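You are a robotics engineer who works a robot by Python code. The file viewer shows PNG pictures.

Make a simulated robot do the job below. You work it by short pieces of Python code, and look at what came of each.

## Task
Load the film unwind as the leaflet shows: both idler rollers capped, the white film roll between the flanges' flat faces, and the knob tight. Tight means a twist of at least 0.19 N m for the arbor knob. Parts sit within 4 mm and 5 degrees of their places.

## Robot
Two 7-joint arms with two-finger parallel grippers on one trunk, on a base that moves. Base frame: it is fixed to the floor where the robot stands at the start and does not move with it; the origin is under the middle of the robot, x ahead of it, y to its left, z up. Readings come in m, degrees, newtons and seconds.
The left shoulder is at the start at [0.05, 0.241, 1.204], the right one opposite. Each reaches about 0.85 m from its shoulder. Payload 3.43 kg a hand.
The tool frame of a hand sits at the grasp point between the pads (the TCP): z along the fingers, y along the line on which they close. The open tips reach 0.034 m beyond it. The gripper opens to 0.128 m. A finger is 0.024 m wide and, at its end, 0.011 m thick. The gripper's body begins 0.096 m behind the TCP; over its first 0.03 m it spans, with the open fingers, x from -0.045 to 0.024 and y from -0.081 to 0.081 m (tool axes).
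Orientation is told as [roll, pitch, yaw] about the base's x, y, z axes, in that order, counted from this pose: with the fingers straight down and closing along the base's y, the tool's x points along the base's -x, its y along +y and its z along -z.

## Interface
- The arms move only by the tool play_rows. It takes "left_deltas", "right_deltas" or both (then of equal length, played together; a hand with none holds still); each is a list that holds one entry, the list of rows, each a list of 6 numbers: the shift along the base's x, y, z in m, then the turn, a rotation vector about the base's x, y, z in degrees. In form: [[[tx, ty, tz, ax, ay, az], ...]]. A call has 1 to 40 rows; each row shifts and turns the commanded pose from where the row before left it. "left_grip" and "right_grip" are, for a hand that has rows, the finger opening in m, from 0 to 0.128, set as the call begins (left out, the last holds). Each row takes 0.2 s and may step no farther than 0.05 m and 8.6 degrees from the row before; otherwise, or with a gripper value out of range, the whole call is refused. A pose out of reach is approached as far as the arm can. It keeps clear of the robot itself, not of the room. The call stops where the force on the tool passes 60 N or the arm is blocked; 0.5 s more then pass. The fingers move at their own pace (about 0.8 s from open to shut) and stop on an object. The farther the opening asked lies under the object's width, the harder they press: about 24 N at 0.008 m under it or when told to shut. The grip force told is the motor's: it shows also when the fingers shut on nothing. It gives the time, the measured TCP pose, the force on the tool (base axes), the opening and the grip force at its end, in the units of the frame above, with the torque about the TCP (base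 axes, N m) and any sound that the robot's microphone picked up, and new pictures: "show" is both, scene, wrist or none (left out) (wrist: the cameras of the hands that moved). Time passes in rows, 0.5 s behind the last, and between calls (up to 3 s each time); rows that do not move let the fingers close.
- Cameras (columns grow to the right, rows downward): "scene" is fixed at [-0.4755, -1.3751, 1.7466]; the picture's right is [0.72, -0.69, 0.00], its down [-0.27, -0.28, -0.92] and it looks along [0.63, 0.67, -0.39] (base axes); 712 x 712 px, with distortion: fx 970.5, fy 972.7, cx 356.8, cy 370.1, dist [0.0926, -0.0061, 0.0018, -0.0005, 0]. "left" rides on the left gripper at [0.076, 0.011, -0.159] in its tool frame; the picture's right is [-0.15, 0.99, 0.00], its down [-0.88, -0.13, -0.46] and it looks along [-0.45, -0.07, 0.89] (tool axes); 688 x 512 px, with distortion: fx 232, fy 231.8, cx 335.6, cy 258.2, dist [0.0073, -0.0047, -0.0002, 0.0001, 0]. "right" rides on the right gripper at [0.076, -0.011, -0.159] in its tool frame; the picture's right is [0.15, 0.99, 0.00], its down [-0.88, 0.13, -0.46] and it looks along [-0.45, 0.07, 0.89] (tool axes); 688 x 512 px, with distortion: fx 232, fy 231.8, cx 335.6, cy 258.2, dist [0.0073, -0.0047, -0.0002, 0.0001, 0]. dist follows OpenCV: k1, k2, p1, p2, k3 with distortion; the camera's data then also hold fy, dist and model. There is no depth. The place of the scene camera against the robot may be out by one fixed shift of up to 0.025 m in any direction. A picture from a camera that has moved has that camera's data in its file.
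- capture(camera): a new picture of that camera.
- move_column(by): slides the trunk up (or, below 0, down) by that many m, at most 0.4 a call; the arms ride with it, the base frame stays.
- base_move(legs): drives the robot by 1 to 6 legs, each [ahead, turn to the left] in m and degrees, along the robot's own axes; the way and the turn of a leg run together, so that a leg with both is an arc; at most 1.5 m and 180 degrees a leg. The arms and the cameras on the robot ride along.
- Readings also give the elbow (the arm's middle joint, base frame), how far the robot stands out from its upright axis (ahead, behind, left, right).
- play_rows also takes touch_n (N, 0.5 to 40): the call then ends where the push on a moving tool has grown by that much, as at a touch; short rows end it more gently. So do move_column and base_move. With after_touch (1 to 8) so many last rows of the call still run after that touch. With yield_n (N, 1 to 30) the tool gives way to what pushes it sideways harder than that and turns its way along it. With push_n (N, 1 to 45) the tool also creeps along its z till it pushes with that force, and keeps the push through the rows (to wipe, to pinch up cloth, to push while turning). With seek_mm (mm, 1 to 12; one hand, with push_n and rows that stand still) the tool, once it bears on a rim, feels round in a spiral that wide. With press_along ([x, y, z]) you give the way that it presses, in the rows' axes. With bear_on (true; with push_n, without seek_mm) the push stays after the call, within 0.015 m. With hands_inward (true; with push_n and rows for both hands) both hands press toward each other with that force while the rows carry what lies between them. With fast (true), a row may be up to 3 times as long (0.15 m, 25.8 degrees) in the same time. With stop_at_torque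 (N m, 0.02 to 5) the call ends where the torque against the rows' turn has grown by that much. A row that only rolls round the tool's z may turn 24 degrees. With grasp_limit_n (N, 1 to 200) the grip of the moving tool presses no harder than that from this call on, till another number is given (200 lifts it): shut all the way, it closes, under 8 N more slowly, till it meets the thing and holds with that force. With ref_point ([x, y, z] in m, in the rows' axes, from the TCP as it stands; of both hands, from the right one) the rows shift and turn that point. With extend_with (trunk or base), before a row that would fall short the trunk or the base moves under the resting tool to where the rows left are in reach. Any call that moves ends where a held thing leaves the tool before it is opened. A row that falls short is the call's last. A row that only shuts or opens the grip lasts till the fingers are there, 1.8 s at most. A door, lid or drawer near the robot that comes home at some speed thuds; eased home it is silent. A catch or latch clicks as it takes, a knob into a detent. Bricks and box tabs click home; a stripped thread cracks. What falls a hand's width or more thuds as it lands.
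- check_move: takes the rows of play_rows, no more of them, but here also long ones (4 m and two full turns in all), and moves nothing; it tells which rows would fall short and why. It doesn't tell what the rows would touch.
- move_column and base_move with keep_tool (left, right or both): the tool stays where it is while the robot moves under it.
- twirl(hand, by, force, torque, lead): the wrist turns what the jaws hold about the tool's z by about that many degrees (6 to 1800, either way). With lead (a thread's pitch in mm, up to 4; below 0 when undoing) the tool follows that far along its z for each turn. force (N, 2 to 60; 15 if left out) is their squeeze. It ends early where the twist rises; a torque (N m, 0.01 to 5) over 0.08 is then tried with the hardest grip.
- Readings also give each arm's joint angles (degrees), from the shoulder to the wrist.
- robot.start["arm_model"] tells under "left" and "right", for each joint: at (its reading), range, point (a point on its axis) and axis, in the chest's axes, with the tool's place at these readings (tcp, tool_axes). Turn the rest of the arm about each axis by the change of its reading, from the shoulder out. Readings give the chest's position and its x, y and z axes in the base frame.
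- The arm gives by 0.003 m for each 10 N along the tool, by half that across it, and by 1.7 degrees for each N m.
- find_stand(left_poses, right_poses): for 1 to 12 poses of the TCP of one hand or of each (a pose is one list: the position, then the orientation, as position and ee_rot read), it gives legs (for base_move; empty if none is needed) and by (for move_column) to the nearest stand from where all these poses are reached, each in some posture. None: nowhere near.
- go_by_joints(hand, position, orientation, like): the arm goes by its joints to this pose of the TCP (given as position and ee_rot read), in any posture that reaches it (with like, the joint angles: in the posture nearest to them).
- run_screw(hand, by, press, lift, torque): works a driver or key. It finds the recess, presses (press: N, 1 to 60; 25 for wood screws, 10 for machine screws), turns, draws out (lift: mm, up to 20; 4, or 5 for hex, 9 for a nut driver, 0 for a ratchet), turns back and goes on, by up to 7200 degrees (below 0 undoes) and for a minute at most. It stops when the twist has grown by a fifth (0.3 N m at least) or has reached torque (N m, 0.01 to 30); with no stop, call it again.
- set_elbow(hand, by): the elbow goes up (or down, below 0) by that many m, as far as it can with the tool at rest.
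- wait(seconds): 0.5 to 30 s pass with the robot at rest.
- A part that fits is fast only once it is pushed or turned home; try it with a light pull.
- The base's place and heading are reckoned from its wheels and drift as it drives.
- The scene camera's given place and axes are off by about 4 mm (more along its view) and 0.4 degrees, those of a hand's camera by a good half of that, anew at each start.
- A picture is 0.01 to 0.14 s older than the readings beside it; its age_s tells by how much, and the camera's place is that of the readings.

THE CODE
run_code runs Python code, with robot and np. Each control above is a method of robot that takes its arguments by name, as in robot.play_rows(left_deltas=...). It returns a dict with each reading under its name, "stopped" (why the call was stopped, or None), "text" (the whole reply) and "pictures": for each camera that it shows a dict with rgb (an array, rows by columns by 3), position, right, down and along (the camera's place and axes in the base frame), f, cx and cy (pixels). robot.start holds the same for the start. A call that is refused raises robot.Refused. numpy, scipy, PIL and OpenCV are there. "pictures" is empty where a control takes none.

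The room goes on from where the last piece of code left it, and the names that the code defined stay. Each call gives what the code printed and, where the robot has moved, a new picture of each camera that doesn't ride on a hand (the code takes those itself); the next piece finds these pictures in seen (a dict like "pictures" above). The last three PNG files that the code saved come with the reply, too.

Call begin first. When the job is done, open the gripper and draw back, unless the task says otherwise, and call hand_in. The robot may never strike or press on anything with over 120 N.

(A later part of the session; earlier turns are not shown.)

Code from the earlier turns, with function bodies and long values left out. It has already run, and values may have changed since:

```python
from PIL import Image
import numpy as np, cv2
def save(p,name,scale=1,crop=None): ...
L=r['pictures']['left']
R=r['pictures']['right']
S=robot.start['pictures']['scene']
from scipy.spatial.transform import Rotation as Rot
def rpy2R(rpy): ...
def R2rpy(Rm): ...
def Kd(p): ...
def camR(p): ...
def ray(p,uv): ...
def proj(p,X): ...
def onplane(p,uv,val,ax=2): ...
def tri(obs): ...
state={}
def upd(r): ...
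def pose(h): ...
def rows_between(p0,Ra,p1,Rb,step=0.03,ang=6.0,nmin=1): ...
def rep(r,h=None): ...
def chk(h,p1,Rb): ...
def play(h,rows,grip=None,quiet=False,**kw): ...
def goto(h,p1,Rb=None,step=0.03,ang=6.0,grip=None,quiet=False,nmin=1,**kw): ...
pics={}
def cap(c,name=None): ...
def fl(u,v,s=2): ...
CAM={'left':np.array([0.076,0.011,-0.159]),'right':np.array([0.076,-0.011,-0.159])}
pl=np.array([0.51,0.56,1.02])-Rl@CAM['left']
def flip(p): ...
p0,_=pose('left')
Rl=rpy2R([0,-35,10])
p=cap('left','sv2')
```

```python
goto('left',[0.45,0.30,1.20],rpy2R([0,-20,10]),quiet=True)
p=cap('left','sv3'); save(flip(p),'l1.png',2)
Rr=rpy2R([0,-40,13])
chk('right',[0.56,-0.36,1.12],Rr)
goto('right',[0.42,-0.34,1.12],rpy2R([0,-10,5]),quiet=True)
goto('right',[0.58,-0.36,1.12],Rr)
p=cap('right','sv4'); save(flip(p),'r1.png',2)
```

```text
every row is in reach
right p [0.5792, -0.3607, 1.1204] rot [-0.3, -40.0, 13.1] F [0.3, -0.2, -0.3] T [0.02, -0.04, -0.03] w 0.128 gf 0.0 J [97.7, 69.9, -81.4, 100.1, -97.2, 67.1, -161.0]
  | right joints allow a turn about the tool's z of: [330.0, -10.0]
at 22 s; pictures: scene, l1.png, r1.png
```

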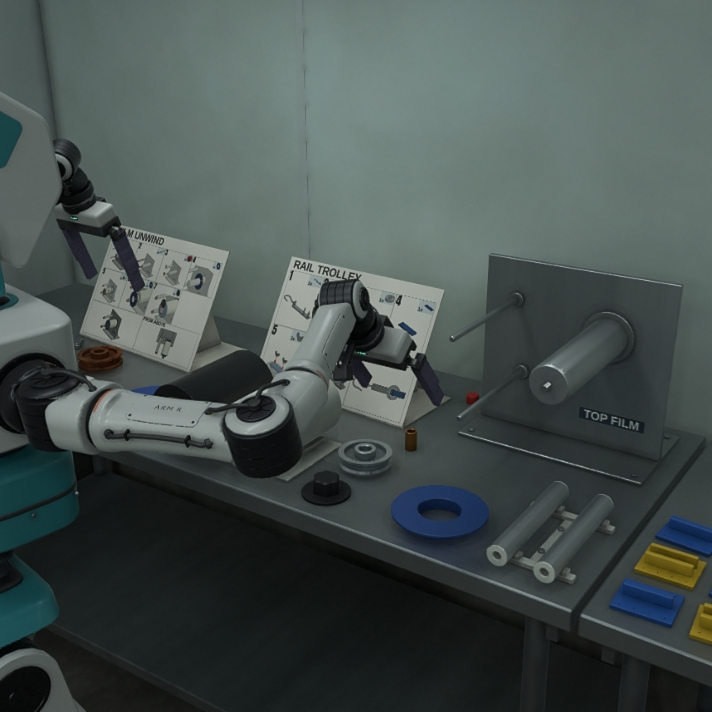

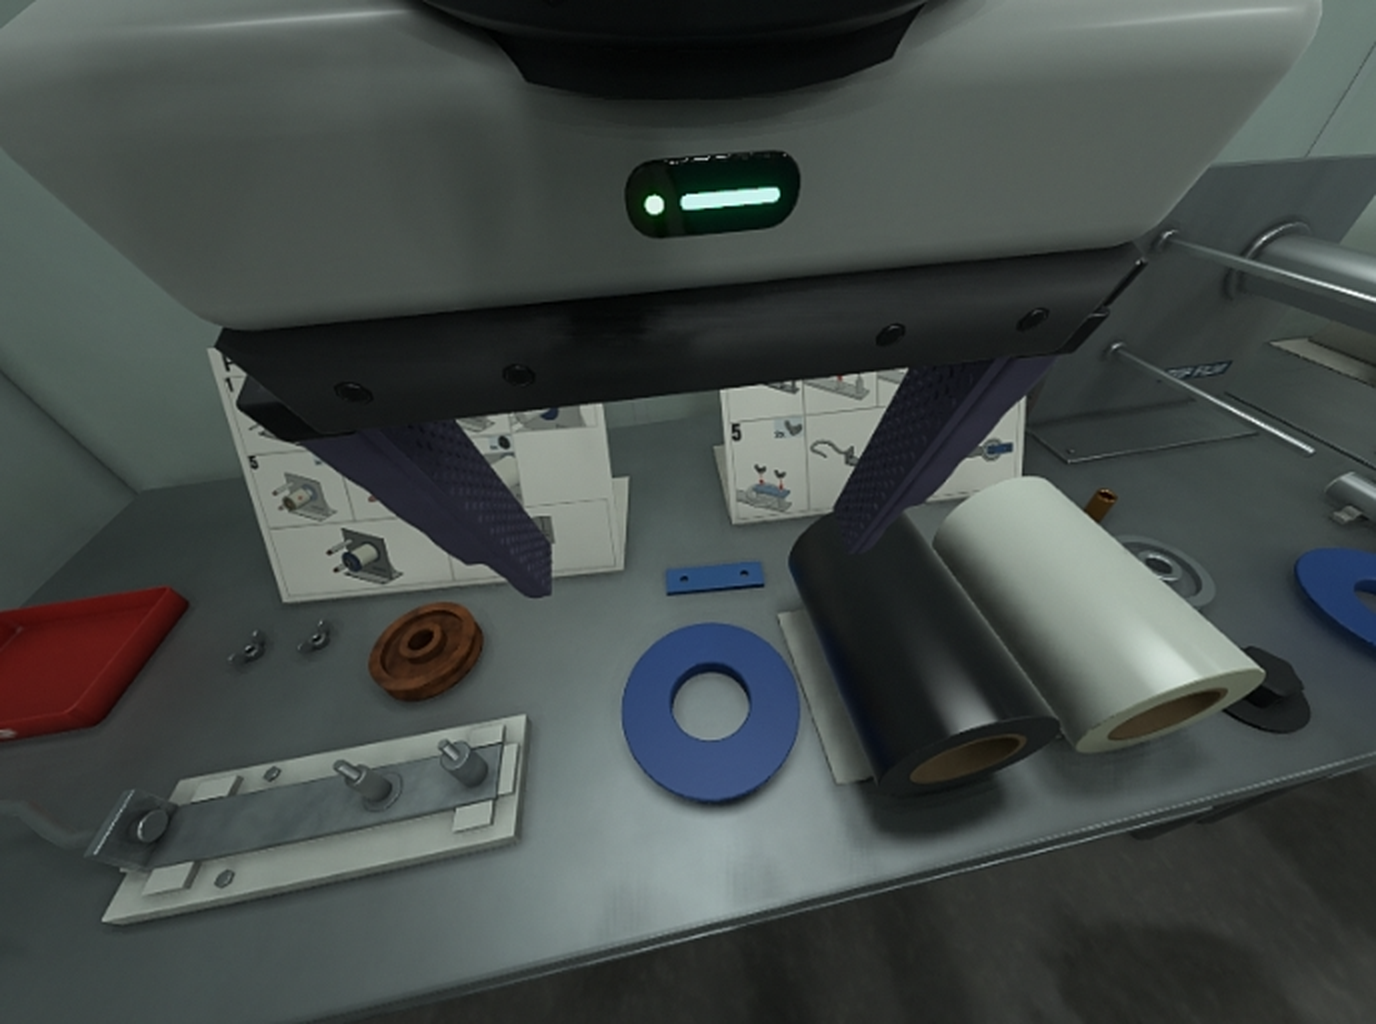

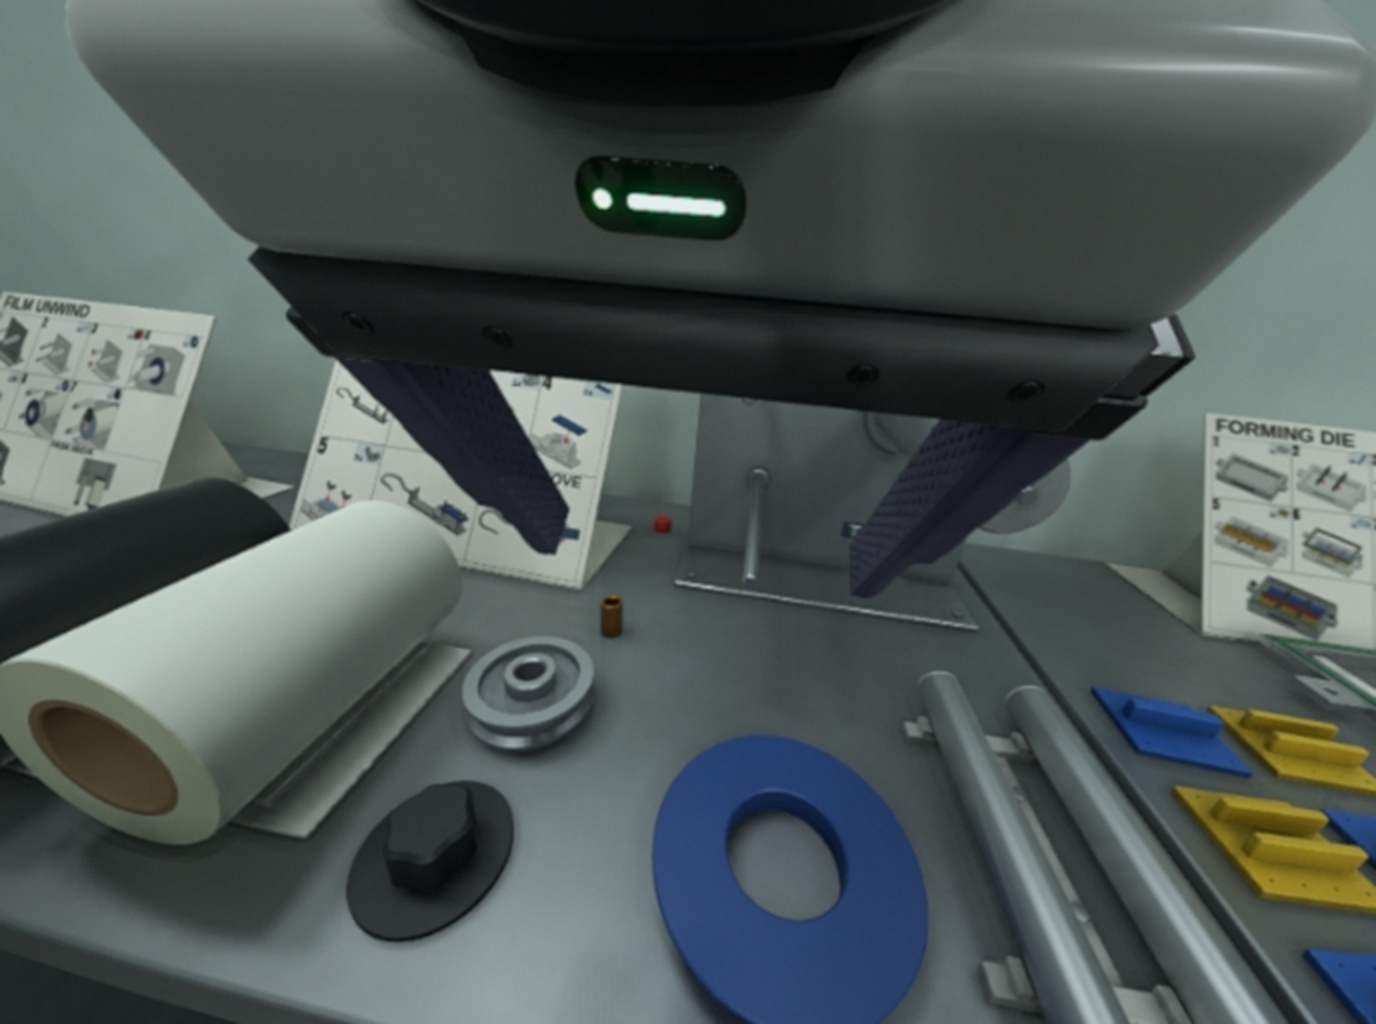

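```python
Rr=rpy2R([0,-72,13])
chk('right',[0.62,-0.42,1.22],Rr)
goto('right',[0.62,-0.42,1.22],Rr)
p=cap('right','sv5'); save(flip(p),'r1.png',2)
Rr=rpy2R([0,-65,30])
chk('right',[0.64,-0.62,1.2],Rr)
goto('right',[0.64,-0.62,1.2],Rr)
p=cap('right','sv6'); save(flip(p),'r2.png',2)
```

```text
every row is in reach
right p [0.6207, -0.4197, 1.2194] rot [-0.2, -72.0, 13.2] F [-0.8, -0.5, -0.5] T [0.02, -0.05, 0.02] w 0.128 gf 0.1 J [93.6, 80.3, -78.4, 98.5, -96.8, 33.2, -170.2]
  | right joints allow a turn about the tool's z of: [340.0, 0.0]
right hand would fall short: row 1, 2, 3, 4, 5 (row 1: joint 7 at its end (1 is at the shoulder); short by 0.035 m and 3.0 degrees; no clear posture reaches the last pose from here; it does with the base 0.2 m ahead and 0.0 to the left; it does with the tool turned by [-11.0, -6.0, -27.0] degrees about the base axes; with extend_with the robot looks for a place from which the rows are in reach)
right p [0.6211, -0.4241, 1.2178] rot [0.1, -72.1, 13.5] F [0.5, -0.5, -0.7] T [0.03, 0.01, -0.04] w 0.128 gf 0.0 J [93.7, 80.8, -79.8, 97.7, -94.3, 31.8, -173.1]
  | right hand out of reach, approached as far as the arm can: row 1 (row 1: joint 7 at its end (1 is at the shoulder); short by 0.025 m and 2.0 degrees) | right joints allow a turn about the tool's z of: [340.0, 0.0]
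at 24 s; pictures: scene, r1.png, r2.png
```

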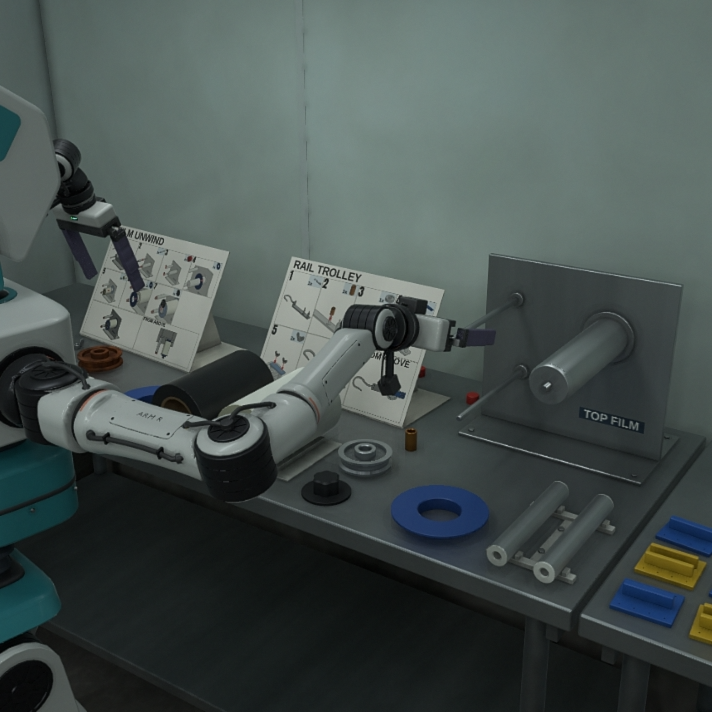

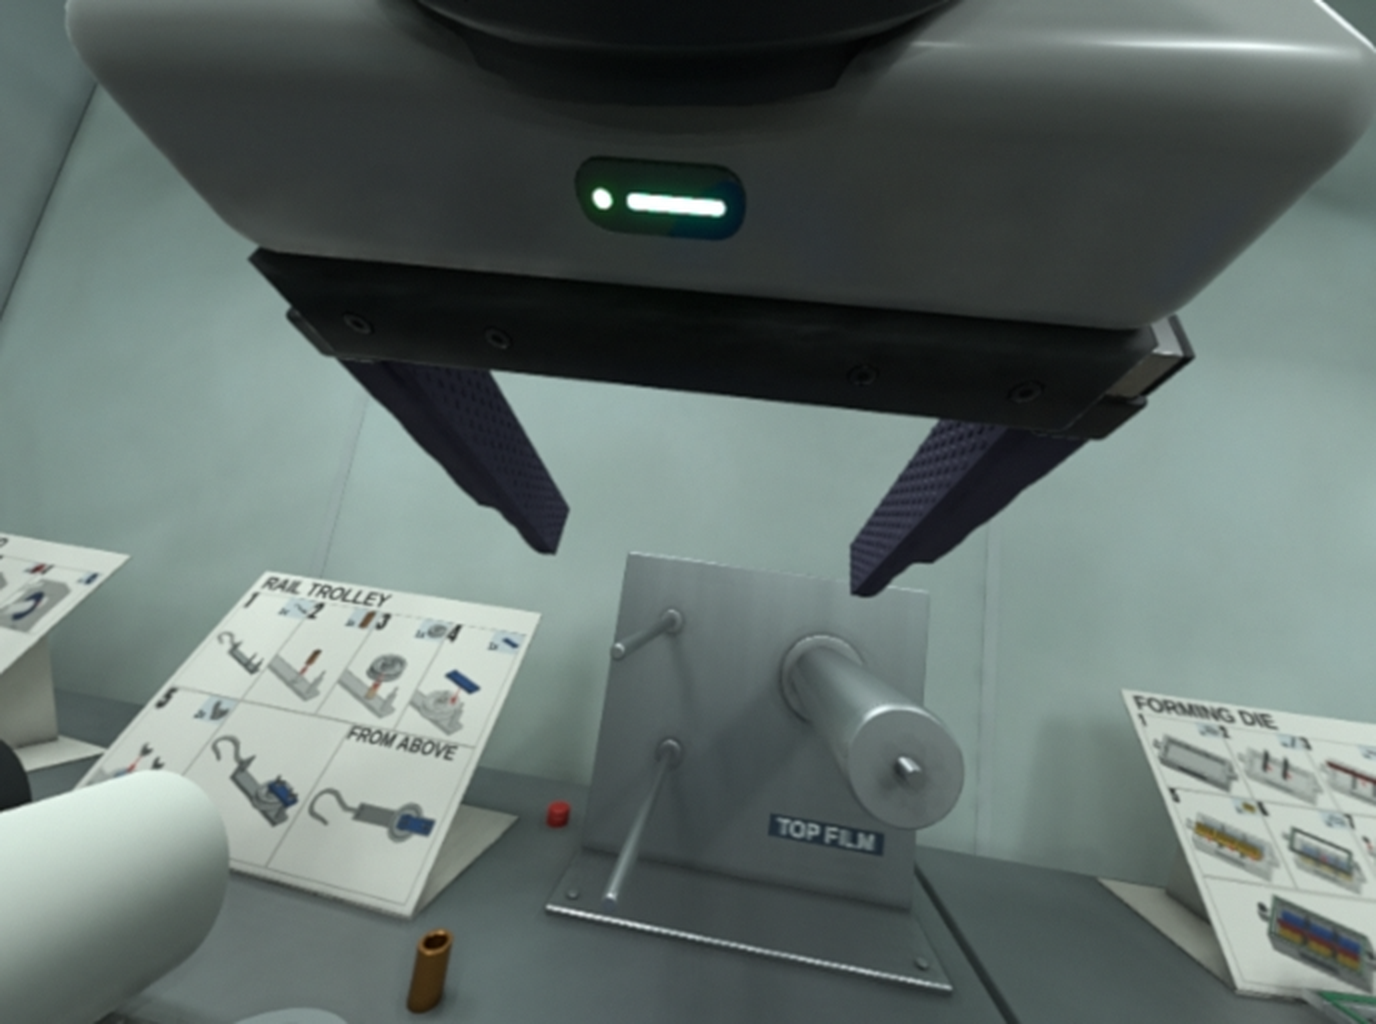

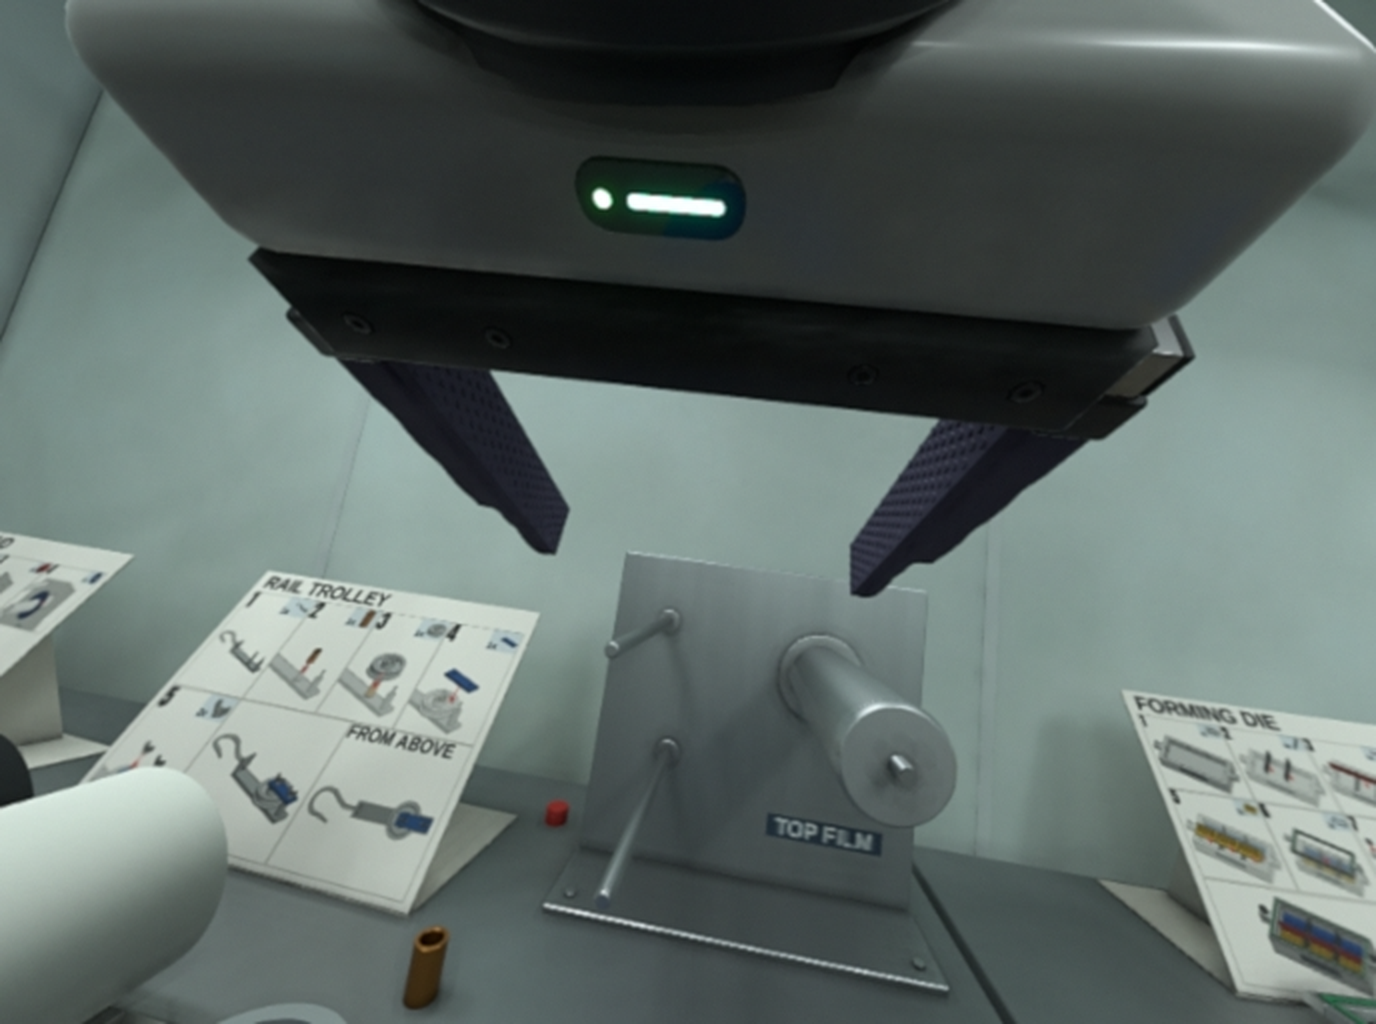

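```python
from scipy.optimize import least_squares
AM=robot.start['arm_model']
def fk_chest(h,q,full=False):
    m=AM[h]; Rm=np.eye(3); t=np.zeros(3); pts=[]
    for i in range(7):
        a=np.array(m['axis'][i]);a/=np.linalg.norm(a); p=np.array(m['point'][i])
        pts.append(Rm@p+t)
        Ri=Rot.from_rotvec(a*np.radians(q[i]-m['at'][i])).as_matrix()
        t=t+Rm@(p-Ri@p); Rm=Rm@Ri
    P=Rm@np.array(m['tcp'])+t; RR=Rm@np.array(m['tool_axes']).T
    return (P,RR,np.array(pts)) if full else (P,RR)
def chest(): return np.array(state['chest position']),np.array(state['chest axes']).T
def fk(h,q,ch=None):
    c,C=ch or chest(); P,RR,pts=fk_chest(h,q,True); return C@P+c,C@RR,pts@C.T+c
for h in ('left','right'):
    P,RR,pts=fk(h,state[h+'_joint angles']); print(P,state[h+'_position'],R2rpy(RR),state[h+'_ee_rot'])
print(state['chest position'],state['chest axes'],state['stands out'])
P_=pics
F=lambda n,u,v:(pics[n],fl(u,v))
Sx=lambda u,v:(S,(u/2-0.25,v/2-0.25))
feat={
'plateTL':[Sx(980,508),F('sv5',629,553),F('sv1',1238,207)],
'plateTR':[Sx(1363,573),F('sv5',930,592),F('sv2',1310,222)],
'baseFL':[Sx(918,866),F('sv5',546,906),F('sv4',675,581),F('sv2',991,585),F('sv3',1068,461)],
'baseFR':[Sx(1281,965),F('sv5',951,988),F('sv4',978,627),F('sv3',1257,434)],
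'pinU':[Sx(905,677),F('sv5',618,651)],
'pinL':[Sx(918,836),F('sv5',611,897),F('sv4',750,577),F('sv2',1295,572),F('sv3',1312,451)],
'pinUroot':[Sx(1033,599),F('sv5',671,621),F('sv1',1276,281),F('sv3',1169,240)],
'pinLroot':[Sx(1042,743),F('sv5',668,753),F('sv4',759,479),F('sv2',1027,450),F('sv1',1234,407),F('sv3',1117,351)],
'stud':[Sx(1092,773),F('sv5',914,772)],
'cap1':[Sx(945,790),F('sv5',559,808),F('sv4',662,520)],
'bush':[Sx(822,863),F('sv5',436,939),F('sv4',611,601),F('sv2',1031,635),F('sv3',1107,495)],
'leaf2TR':[Sx(888,580),F('sv5',541,613),F('sv1',1126,310)],
'leaf2TL':[Sx(584,513),F('sv5',268,572),F('leaf1',1013,406)],
'leaf2BR':[Sx(805,853),F('sv5',411,915),F('sv4',582,586),F('sv2',928,627)],
'leaf2back':[Sx(900,797),F('sv5',517,818),F('sv4',630,524)],
'pulley':[Sx(731,897),F('sv4',530,668),F('sv2',1106,751)],
'leaf1BR':[Sx(382,742),F('sv1',657,686),F('sv2',354,754),F('sv3',624,568),F('leaf1',1003,818)],
'leaf1BL':[Sx(160,668),F('sv1',210,737),F('sv3',283,601),F('leaf1',393,893)],
'leaf1TR':[Sx(459,503),F('sv4',215,316),F('sv5',130,556)],
}
def shiftcam(p,x):
    q=dict(p); dR=Rot.from_rotvec(x[3:6]).as_matrix()
    q['position']=np.array(p['position'])+x[:3]
    for k in('right','down','along'): q[k]=dR@np.array(p[k])
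    return q
names=list(feat)
X0=np.array([tri(feat[n])[0] for n in names])
def res(x):
    S2=shiftcam(S,x[:6]); out=[x[:3]/0.015,x[3:6]/np.radians(0.4)]
    for i,n in enumerate(names):
        for p,uv in feat[n]:
            out.append((proj(S2 if p is S else p,x[6+3*i:9+3*i])[0]-uv)/0.7)
    return np.concatenate(out)
sol=least_squares(res,np.r_[np.zeros(6),X0.ravel()],loss='soft_l1')
print(sol.x[:3],np.degrees(sol.x[3:6])); Scorr=sol.x[:6].copy(); S2=shiftcam(S,Scorr)
W={}
for i,n in enumerate(names):
    W[n]=sol.x[6+3*i:9+3*i]
    print(n,W[n],[tuple(np.round(proj(S2 if p is S else p,W[n])[0]-uv,1)) for p,uv in feat[n]])
```

```text
[0.4505 0.3006 1.1986] [0.4487, 0.3013, 1.1986] [ -0.1467 -20.1632   9.9338] [-0.2, -20.1, 9.8]
[ 0.6221 -0.4246  1.2185] [0.6211, -0.4241, 1.2178] [ -0.0932 -72.0504  13.5961] [0.1, -72.1, 13.5]
[0.001, -0.0003, 1.2118] [[1.0, 0.0, -0.0002], [0.0, 1.0, 0.0001], [0.0002, -0.0001, 1.0]] [0.674, 0.28, 0.565, 0.6]
[-0.02   -0.0114  0.0223] [ 0.3094  0.0624 -0.4341]
plateTL [ 1.0176 -0.2056  1.2185] [(np.float64(0.0), np.float64(0.3)), (np.float64(-0.0), np.float64(0.4)), (np.float64(0.1), np.float64(-0.0))]
plateTR [ 1.0916 -0.5818  1.2189] [(np.float64(-0.0), np.float64(0.2)), (np.float64(0.0), np.float64(-0.8)), (np.float64(0.1), np.float64(1.3))]
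baseFL [ 0.9147 -0.2284  0.862 ] [(np.float64(-0.0), np.float64(-0.5)), (np.float64(0.2), np.float64(-1.1)), (np.float64(-0.0), np.float64(-0.3)), (np.float64(-0.7), np.float64(1.0)), (np.float64(1.2), np.float64(0.5))]
baseFR [ 0.996  -0.6014  0.8632] [(np.float64(0.6), np.float64(0.2)), (np.float64(0.9), np.float64(-0.3)), (np.float64(0.7), np.float64(-0.1)), (np.float64(-9.7), np.float64(4.3))]
pinU [ 0.7646 -0.328   1.1388] [(np.float64(-0.0), np.float64(-0.0)), (np.float64(-0.0), np.float64(-0.0))]
pinL [ 0.7616 -0.3518  0.9906] [(np.float64(-0.4), np.float64(-0.7)), (np.float64(0.4), np.float64(-1.4)), (np.float64(-0.9), np.float64(-0.3)), (np.float64(-0.2), np.float64(2.1)), (np.float64(0.5), np.float64(0.9))]
pinUroot [ 1.0168 -0.2783  1.1404] [(np.float64(-0.1), np.float64(-0.1)), (np.float64(-0.2), np.float64(-0.0)), (np.float64(-0.6), np.float64(-0.2)), (np.float64(1.2), np.float64(0.3))]
pinLroot [ 1.0205 -0.2978  0.9886] [(np.float64(-0.2), np.float64(0.1)), (np.float64(-0.2), np.float64(-0.2)), (np.float64(0.2), np.float64(0.4)), (np.float64(-1.5), np.float64(0.6)), (np.float64(0.2), np.float64(-1.1)), (np.float64(0.5), np.float64(0.4))]
stud [ 0.7795 -0.5243  1.1014] [(np.float64(-0.0), np.float64(0.1)), (np.float64(0.0), np.float64(0.1))]
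cap1 [ 1.0561 -0.1471  0.8758] [(np.float64(0.1), np.float64(0.2)), (np.float64(0.6), np.float64(-0.1)), (np.float64(-0.5), np.float64(0.6))]
bush [ 0.797  -0.2015  0.8966] [(np.float64(0.1), np.float64(-0.4)), (np.float64(1.0), np.float64(-1.6)), (np.float64(-0.5), np.float64(0.2)), (np.float64(-0.5), np.float64(1.5)), (np.float64(0.9), np.float64(0.7))]
leaf2TR [ 0.9949 -0.1066  1.1251] [(np.float64(0.1), np.float64(0.1)), (np.float64(0.1), np.float64(0.2)), (np.float64(0.0), np.float64(-0.0))]
leaf2TL [0.932  0.3082 1.1262] [(np.float64(1.3), np.float64(-0.2)), (np.float64(0.6), np.float64(2.0)), (np.float64(-0.0), np.float64(-0.7))]
leaf2BR [ 0.8493 -0.1299  0.863 ] [(np.float64(0.4), np.float64(0.3)), (np.float64(0.5), np.float64(-0.2)), (np.float64(0.2), np.float64(0.1)), (np.float64(-0.1), np.float64(2.4))]
leaf2back [ 1.0352 -0.1006  0.8604] [(np.float64(0.3), np.float64(-0.5)), (np.float64(0.7), np.float64(0.0)), (np.float64(-0.3), np.float64(-0.9))]
pulley [ 0.679  -0.1895  0.8958] [(np.float64(-0.5), np.float64(0.1)), (np.float64(0.0), np.float64(-0.7)), (np.float64(-0.1), np.float64(1.3))]
leaf1BR [0.6988 0.4282 0.8658] [(np.float64(-1.8), np.float64(0.5)), (np.float64(0.5), np.float64(0.3)), (np.float64(-0.7), np.float64(1.1)), (np.float64(0.8), np.float64(-0.4)), (np.float64(-0.4), np.float64(-0.0))]
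leaf1BL [0.6519 0.8513 0.8618] [(np.float64(0.2), np.float64(-0.8)), (np.float64(-0.1), np.float64(1.3)), (np.float64(-0.5), np.float64(-0.3)), (np.float64(0.3), np.float64(-0.5))]
leaf1TR [0.8621 0.4654 1.1182] [(np.float64(-0.6), np.float64(0.7)), (np.float64(-0.3), np.float64(0.7)), (np.float64(-0.1), np.float64(0.0))]
at 24 s; pictures: none, as the robot has not moved
```

```python
zt=0.857
def s2(u,v): return (u/2-0.25,v/2-0.25)
for n,uv,z in [('corner',(1142,1222),zt),('edge',(200,905),zt),('edge2',(600,1040),zt),('tableBR',(1410,875),zt),('tableBL',(150,568),zt),('back',(900,750),zt),('cap2',(843,738),0.876),('flange',(880,1018),0.88),('flangeL',(783,1020),0.88),('flangeR',(979,1022),0.88),('knob',(652,985),0.862)]:
    print(n,onplane(S2,s2(*uv),z))
for uv in [(230,1020),(700,915),(1370,762)]: print('edge',onplane(pics['sv3'],fl(*uv),zt))
print('white core',tri([F('sv3',1170,715),F('sv4',103,757),(L,(474/1.5,389/1.5)),(R,(803/1.5,487/1.5))]))
print('black core',tri([F('sv3',968,759),(L,(568/1.5,357/1.5))]))
print('fl2',tri([F('sv3',711,699),F('sv1',806,912)]))
print('fl1',tri([(S2,s2(880,1018)),F('sv4',787,848)]))
print('knobtop',tri([(S2,s2(652,955)),F('sv4',430,822)]))
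Sn=cap('scene'); save(Sn,'s.png',4,crop=(380,440,650,620))
```

```text
corner [ 0.5847 -0.7292  0.857 ]
edge [0.3428 0.2266 0.857 ]
edge2 [ 0.4595 -0.2488  0.857 ]
tableBR [ 1.2649 -0.5864  0.857 ]
tableBL [0.8616 1.254  0.857 ]
back [ 1.1402 -0.0089  0.857 ]
cap2 [1.0855 0.0334 0.876 ]
flange [ 0.6346 -0.4223  0.88  ]
flangeL [ 0.5713 -0.3652  0.88  ]
flangeR [ 0.6915 -0.4869  0.88  ]
knob [ 0.5509 -0.2168  0.862 ]
edge [0.3027 0.6427 0.857 ]
edge [0.3694 0.3167 0.857 ]
edge [ 0.4839 -0.2689  0.857 ]
white core (array([ 0.4916, -0.0512,  0.9348]), [array([3. , 0.3]), array([4.8, 0.3]), array([-1.3,  0.2]), array([-2. ,  0.2])])
black core (array([0.4542, 0.1151, 0.939 ]), [array([-0. , -0.3]), array([-0. ,  0.2])])
fl2 (array([0.5244, 0.3111, 0.8793]), [array([ 0.2, -0.3]), array([-0.3,  0.6])])
fl1 (array([ 0.6326, -0.4234,  0.8809]), [array([-0.3,  0.2]), array([-0.3,  0.4])])
knobtop (array([ 0.5539, -0.2149,  0.8914]), [array([0.2, 0. ]), array([ 0.4, -0.1])])
at 24 s; pictures: s.png
```

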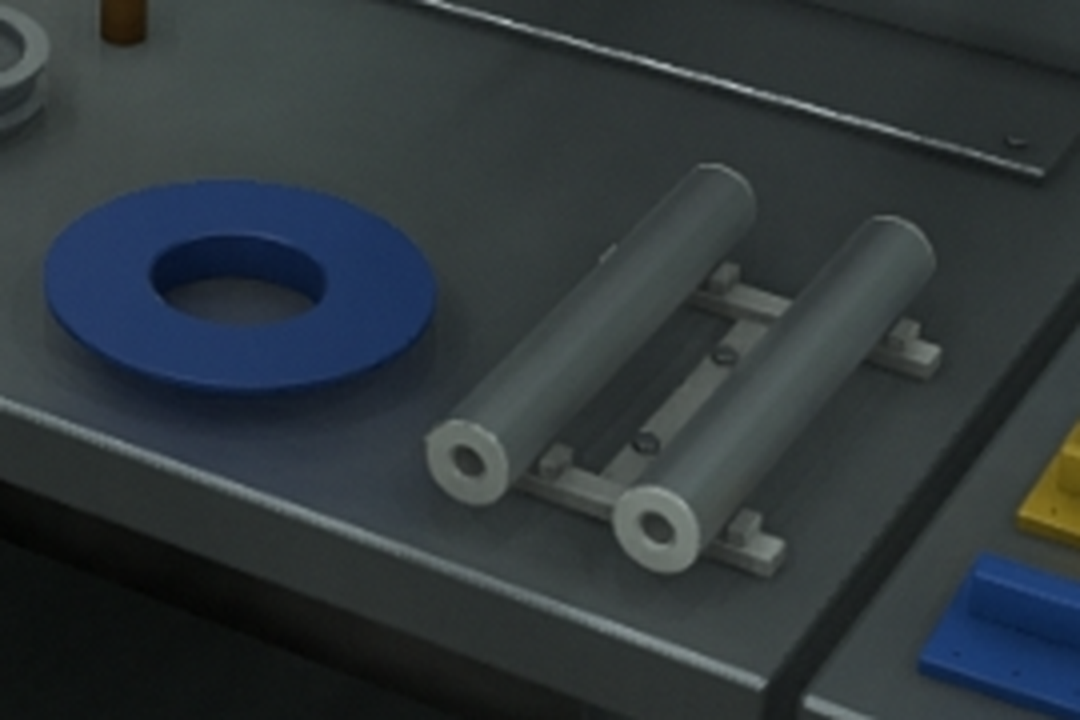

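```python
th=np.radians(11.5); U=np.array([np.cos(th),np.sin(th),0]); V=np.array([-np.sin(th),np.cos(th),0]); Z=np.array([0,0,1.])
B=np.array([U,V,Z]).T
def tob(x): return np.array(x)@B
def fromb(x): return B@np.array(x,float)
def tri2(obs):
    A=np.zeros((2,2));b=np.zeros(2)
    for p,uv in obs:
        o,v=ray(p,uv);o=o[:2];v=v[:2]/np.linalg.norm(v[:2]);M=np.eye(2)-np.outer(v,v);A+=M;b+=M@o
    return np.r_[np.linalg.solve(A,b),0]
print('seam',tob(tri2([(S2,s2(612,300)),F('sv1',678,480),F('sv5',335,530)])))
for n in W: print(n,tob(W[n]))
for nm,c in (('cap1',[1.056,-0.147,0.87]),('cap2',[1.0855,0.033,0.87])):
  for pit in (0,15,30,45,60):
    for h in ('left','right'):
        Rm=Rot.from_euler('z',11.5,degrees=True).as_matrix()@Rot.from_euler('y',-pit,degrees=True).as_matrix()@rpy2R([0,0,180])
        r=robot.find_stand(**{h+'_poses':[list(c)+list(map(float,R2rpy(Rm)))]})
        print(nm,pit,h,r['text'].replace('\n',' | '))
```

```text
seam [1.1741 0.2185 0.    ]
plateTL [ 0.9562 -0.4044  1.2185]
plateTR [ 0.9537 -0.7877  1.2189]
baseFL [ 0.8508 -0.4062  0.862 ]
baseFR [ 0.8561 -0.788   0.8632]
pinU [ 0.6839 -0.4739  1.1388]
pinL [ 0.6762 -0.4966  0.9906]
pinUroot [ 0.9409 -0.4755  1.1404]
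pinLroot [ 0.9407 -0.4952  0.9886]
stud [ 0.6593 -0.6691  1.1014]
cap1 [ 1.0055 -0.3547  0.8758]
bush [ 0.7409 -0.3563  0.8966]
leaf2TR [ 0.9537 -0.3028  1.1251]
leaf2TL [0.9747 0.1162 1.1262]
leaf2BR [ 0.8063 -0.2966  0.863 ]
leaf2back [ 0.9944 -0.305   0.8604]
pulley [ 0.6276 -0.321   0.8958]
leaf1BR [0.7702 0.2803 0.8658]
leaf1BL [0.8085 0.7042 0.8618]
leaf1TR [0.9375 0.2842 1.1182]
cap1 0 left legs: None | by: None
cap1 0 right legs: None | by: None
cap1 15 left legs: [[0.0, -53.1], [0.375, 0.0], [0.0, -6.9]] | by: -0.1
cap1 15 right legs: [[0.0, -53.1], [0.375, 0.0], [0.0, 143.1]] | by: -0.1
cap1 30 left legs: [[0.0, -53.1], [0.375, 0.0], [0.0, -6.9]] | by: -0.1
cap1 30 right legs: [[0.0, -53.1], [0.375, 0.0], [0.0, 143.1]] | by: -0.1
cap1 45 left legs: [[0.0, -53.1], [0.375, 0.0], [0.0, -6.9]] | by: 0.0
cap1 45 right legs: [[0.0, -53.1], [0.375, 0.0], [0.0, 113.1]] | by: -0.1
cap1 60 left legs: [[0.0, -53.1], [0.375, 0.0], [0.0, 23.1]] | by: -0.1
cap1 60 right legs: [[0.0, -26.6], [0.1677, 0.0], [0.0, 86.6]] | by: -0.1
cap2 0 left legs: None | by: None
cap2 0 right legs: None | by: None
cap2 15 left legs: None | by: None
cap2 15 right legs: None | by: None
cap2 30 left legs: [[0.0, -53.1], [0.375, 0.0], [0.0, -6.9]] | by: -0.1
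cap2 30 right legs: [[0.0, -53.1], [0.375, 0.0], [0.0, 143.1]] | by: -0.1
cap2 45 left legs: [[0.0, -53.1], [0.375, 0.0], [0.0, -6.9]] | by: -0.1
cap2 45 right legs: [[0.0, 26.6], [0.1677, 0.0], [0.0, 33.4]] | by: -0.1
cap2 60 left legs: [[0.0, -26.6], [0.1677, 0.0], [0.0, -33.4]] | by: -0.2
cap2 60 right legs: [[0.0, 26.6], [0.1677, 0.0], [0.0, 33.4]] | by: -0.2
at 24 s; pictures: scene
```

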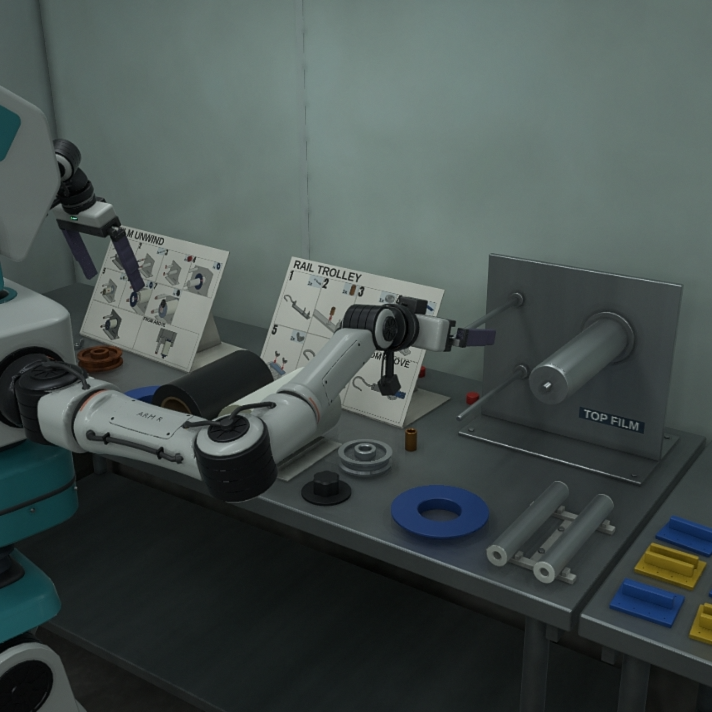

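```python
def safe(h,p1,Rb,**kw):
    p0,Ra=pose(h); rows=rows_between(p0,Ra,p1,Rb if Rb is not None else Ra,0.05,8)
    r=robot.check_move(**{h+'_deltas':[rows[:40]]})
    if 'every row is in reach' not in r['text']:
        print('NOT MOVED:',r['text']); raise RuntimeError('reach')
    return goto(h,p1,Rb,**kw)
safe('right',[0.42,-0.40,1.12],rpy2R([0,-10,5]),quiet=True)
safe('right',[0.25,-0.48,1.0],rpy2R([20,15,0]))
p=cap('right','base1'); save(flip(p),'r1.png',2)
print(state['stands out'])
```

```text
right p [0.2513, -0.4823, 0.9992] rot [20.3, 14.9, 0.1] F [-0.7, 0.4, -1.1] T [-0.02, -0.04, -0.01] w 0.128 gf 0.3 J [96.0, 101.3, -92.9, 102.4, -69.0, 106.6, -172.6]
  | right joints allow a turn about the tool's z of: [340.0, 0.0]
[0.484, 0.28, 0.563, 0.611]
at 31 s; pictures: scene, r1.png
```

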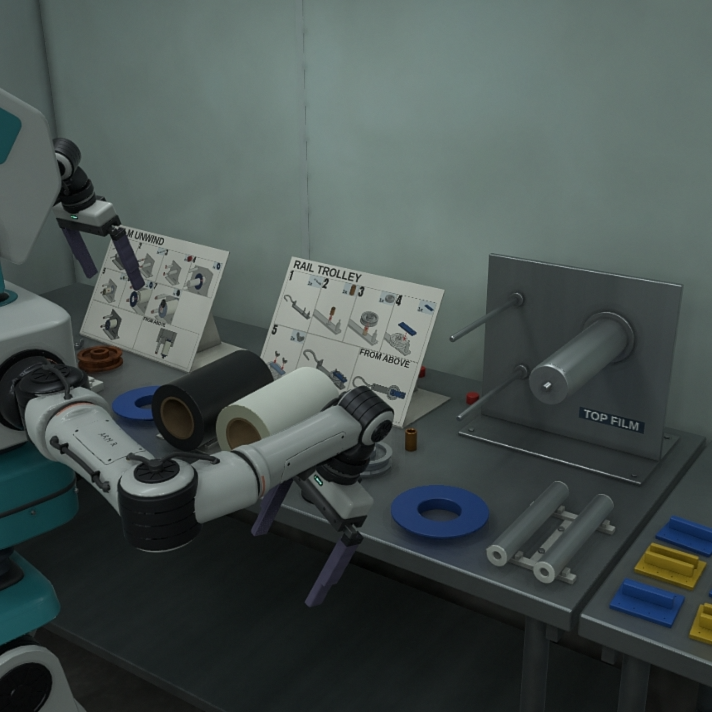

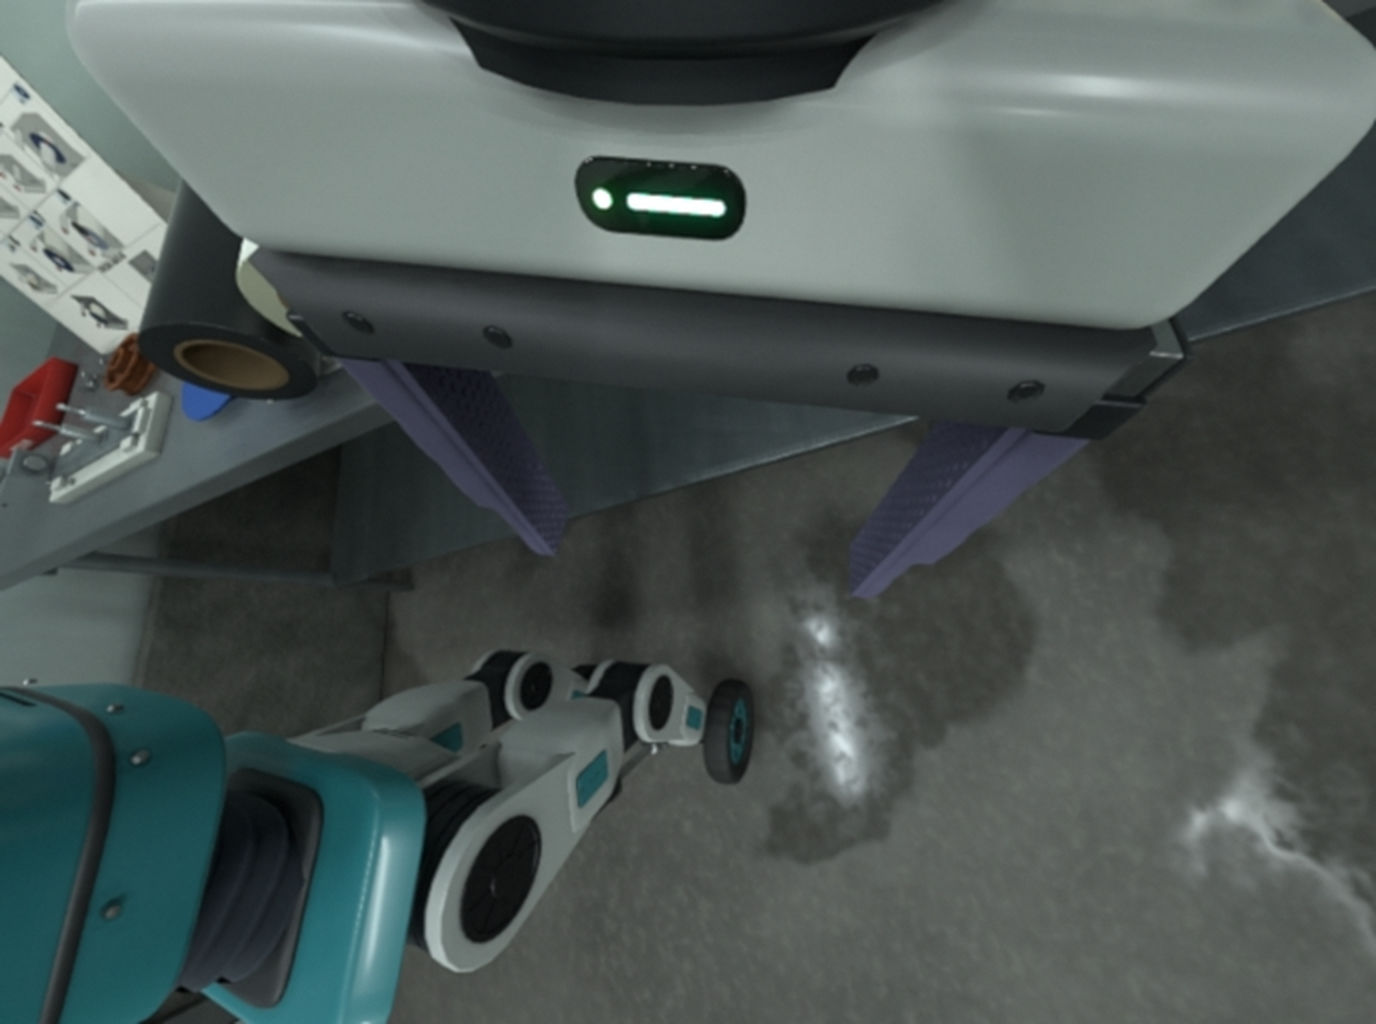

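```python
Rp=lambda u,v:(R,(u/1.5,v/1.5)); Lp=lambda u,v:(L,(u/1.5,v/1.5))
print('wheel front',onplane(pics['base1'],fl(737,680),0.1),onplane(pics['base1'],fl(727,783),0.1),onplane(pics['base1'],fl(742,728),0.1), onplane(R,(572/1.5,106/1.5),0.1))
print('knee R',tri([F('base1',660,703),Rp(617,42)]))
print('knee front',tri([F('base1',625,662),Rp(640,106),Lp(430,182)]))
print('knee L',tri([F('base1',537,684),Rp(773,78)]))
print('hip',tri([F('base1',503,878),(S2,s2(45,1380))]))
print('shelf corner', [tob(tri([F('base1',335,580),Rp(935,268)])[0])])
for z in (0.1,0.15,0.2,0.25):
    print(z,tob(onplane(pics['base1'],fl(750,465),z)),tob(onplane(R,(600/1.5,298/1.5),z)),tob(onplane(L,(600/1.5,255/1.5),z)))
print('belly',tri([F('base1',141,758),(S2,s2(153,985))]),tri([F('base1',112,910),(S2,s2(66,1029))]))
```

```text
wheel front [ 0.0761 -0.2142  0.1   ] [-0.1352 -0.2003  0.1   ] [-0.0217 -0.2297  0.1   ] [ 0.0787 -0.198   0.1   ]
knee R (array([ 0.0713, -0.1912,  0.4393]), [array([ 0.4, -0.5]), array([-0.6,  1. ])])
knee front (array([ 0.1382, -0.1318,  0.453 ]), [array([-0.9,  2.1]), array([ 1.5, -2.5]), array([-0.1, -0.6])])
knee L (array([0.069 , 0.0796, 0.4155]), [array([ 0.6, -0.7]), array([-1.4,  1.3])])
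hip (array([-0.0378, -0.1922,  0.755 ]), [array([ 2. , -0.7]), array([1.4, 1.8])])
shelf corner [array([0.3121, 0.1749, 0.6981])]
0.1 [ 0.527  -0.3391  0.1   ] [ 0.5037 -0.1089  0.1   ] [0.4932 0.2781 0.1   ]
0.15 [ 0.507  -0.3503  0.15  ] [ 0.4916 -0.1221  0.15  ] [0.4836 0.2678 0.15  ]
0.2 [ 0.487  -0.3616  0.2   ] [ 0.4795 -0.1352  0.2   ] [0.4739 0.2575 0.2   ]
0.25 [ 0.467  -0.3728  0.25  ] [ 0.4674 -0.1484  0.25  ] [0.4643 0.2473 0.25  ]
belly (array([ 0.1136, -0.1244,  1.0012]), [array([1.9, 0.2]), array([0.1, 1.1])]) (array([ 0.0366, -0.1358,  1.0002]), [array([ 2. , -0.1]), array([0.1, 1.1])])
at 31 s; pictures: none, as the robot has not moved
```

```python
def overlay(p,pts,crop,scale,name,col=(255,0,0),lines=None):
    im=cv2.resize(np.ascontiguousarray(p['rgb'][crop[1]:crop[3],crop[0]:crop[2]]),None,fx=scale,fy=scale,interpolation=cv2.INTER_CUBIC)
    T=lambda uv:(int(round((uv[0]-crop[0]+0.5)*scale-0.5)),int(round((uv[1]-crop[1]+0.5)*scale-0.5)))
    if pts is not None and len(pts):
        for uv in proj(p,pts): cv2.circle(im,T(uv),2,col,-1)
    for ln in (lines or []):
        uv=proj(p,ln)
        for a,b in zip(uv[:-1],uv[1:]): cv2.line(im,T(a),T(b),(0,255,0),1)
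    Image.fromarray(im).save(name)
def box(P,RR,lo,hi):
    c=[[x,y,z] for x in (lo[0],hi[0]) for y in (lo[1],hi[1]) for z in (lo[2],hi[2])]
    c=np.array(c)@RR.T+P
    return [c[[0,1,3,2,0,4,5,7,6,4]],c[[1,5]],c[[3,7]],c[[2,6]]]
st=robot.start
P,RR,pts=fk('left',st['left_joint angles'],(np.array(st['chest position']),np.eye(3)))
overlay(S2,np.vstack([pts,P,P+RR@CAM['left']]),(20,60,200,300),5,'a.png',lines=box(P,RR,[-0.045,-0.081,-0.126],[0.024,0.081,-0.096]))
Sn2=shiftcam(Sn,Scorr)
P,RR,pts=fk('right',[93.7, 80.8, -79.8, 97.7, -94.3, 31.8, -173.1],(np.array([0.001, -0.0003, 1.2118]),np.eye(3)))
overlay(Sn2,np.vstack([pts,P,P+RR@CAM['right']]),(180,270,520,510),4,'b.png',lines=box(P,RR,[-0.045,-0.081,-0.126],[0.024,0.081,-0.096]))
```

```text
at 31 s; pictures: a.png, b.png
```

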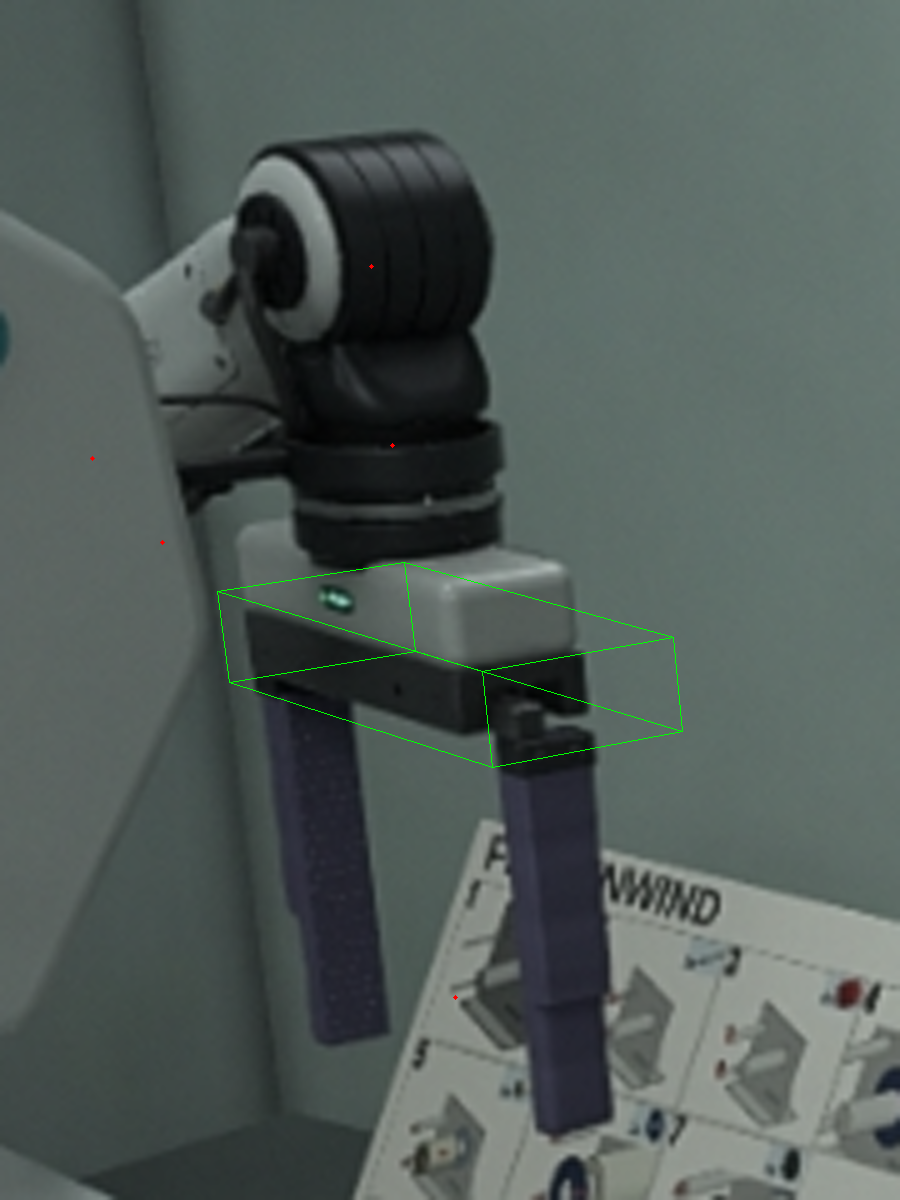

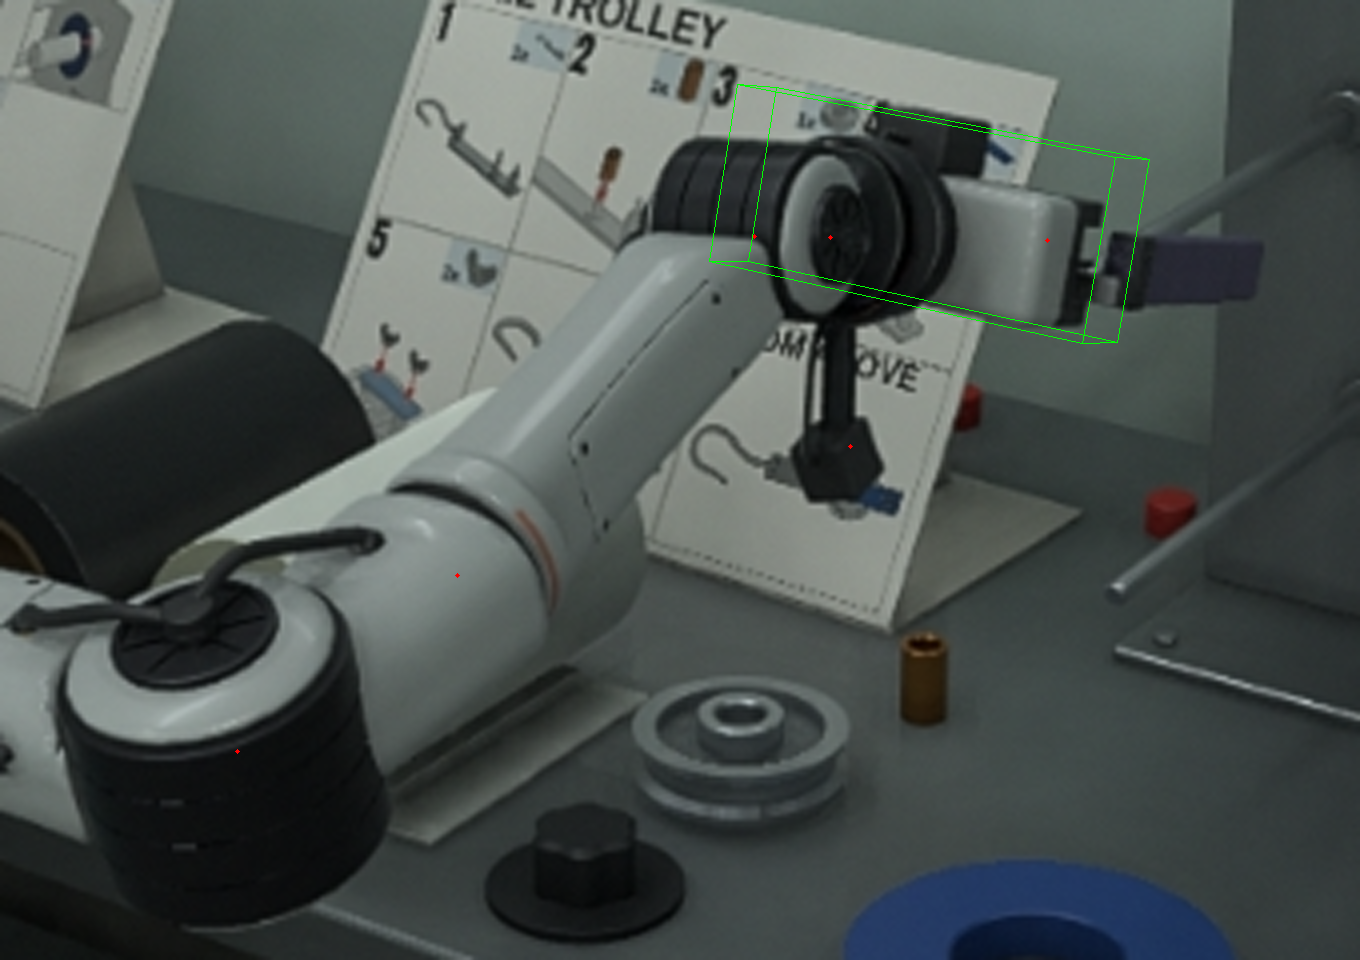

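```python
print('gusset foot',tob(onplane(Sn2,(180+955/4,270+477/4),0.862)),tob(onplane(pics['leaf3'],fl(1290+100,200+500,2.5),0.862)))
print('cap2',tob(onplane(Sn2,(180+960/4,270+392/4),0.876)),'cap1',tob(onplane(Sn2,(180+1170/4,270+497/4),0.876)))
print('leaf2 BL',tob(tri([F('sv1',797,622),F('sv2',536,679),F('sv3',732,523)])[0]),'back L',tob(tri([F('sv1',761,533),F('sv3',713,448),F('leaf1',978,621)])[0]))
Sx=cap('scene'); Sx=shiftcam(Sx,Scorr); save(Sx,'s.png',4,crop=(90,330,370,500))
for n,uv in dict(wtop=(305,370),btop=(245,352)).items(): pass
```

```text
gusset foot [ 0.9921 -0.2242  0.862 ] [0.9984 0.0306 0.862 ]
cap2 [ 1.0727 -0.1789  0.876 ] cap1 [ 1.0084 -0.3535  0.876 ]
leaf2 BL [0.8177 0.1264 0.8692] back L [1.0117 0.1173 0.8633]
at 31 s; pictures: s.png
```

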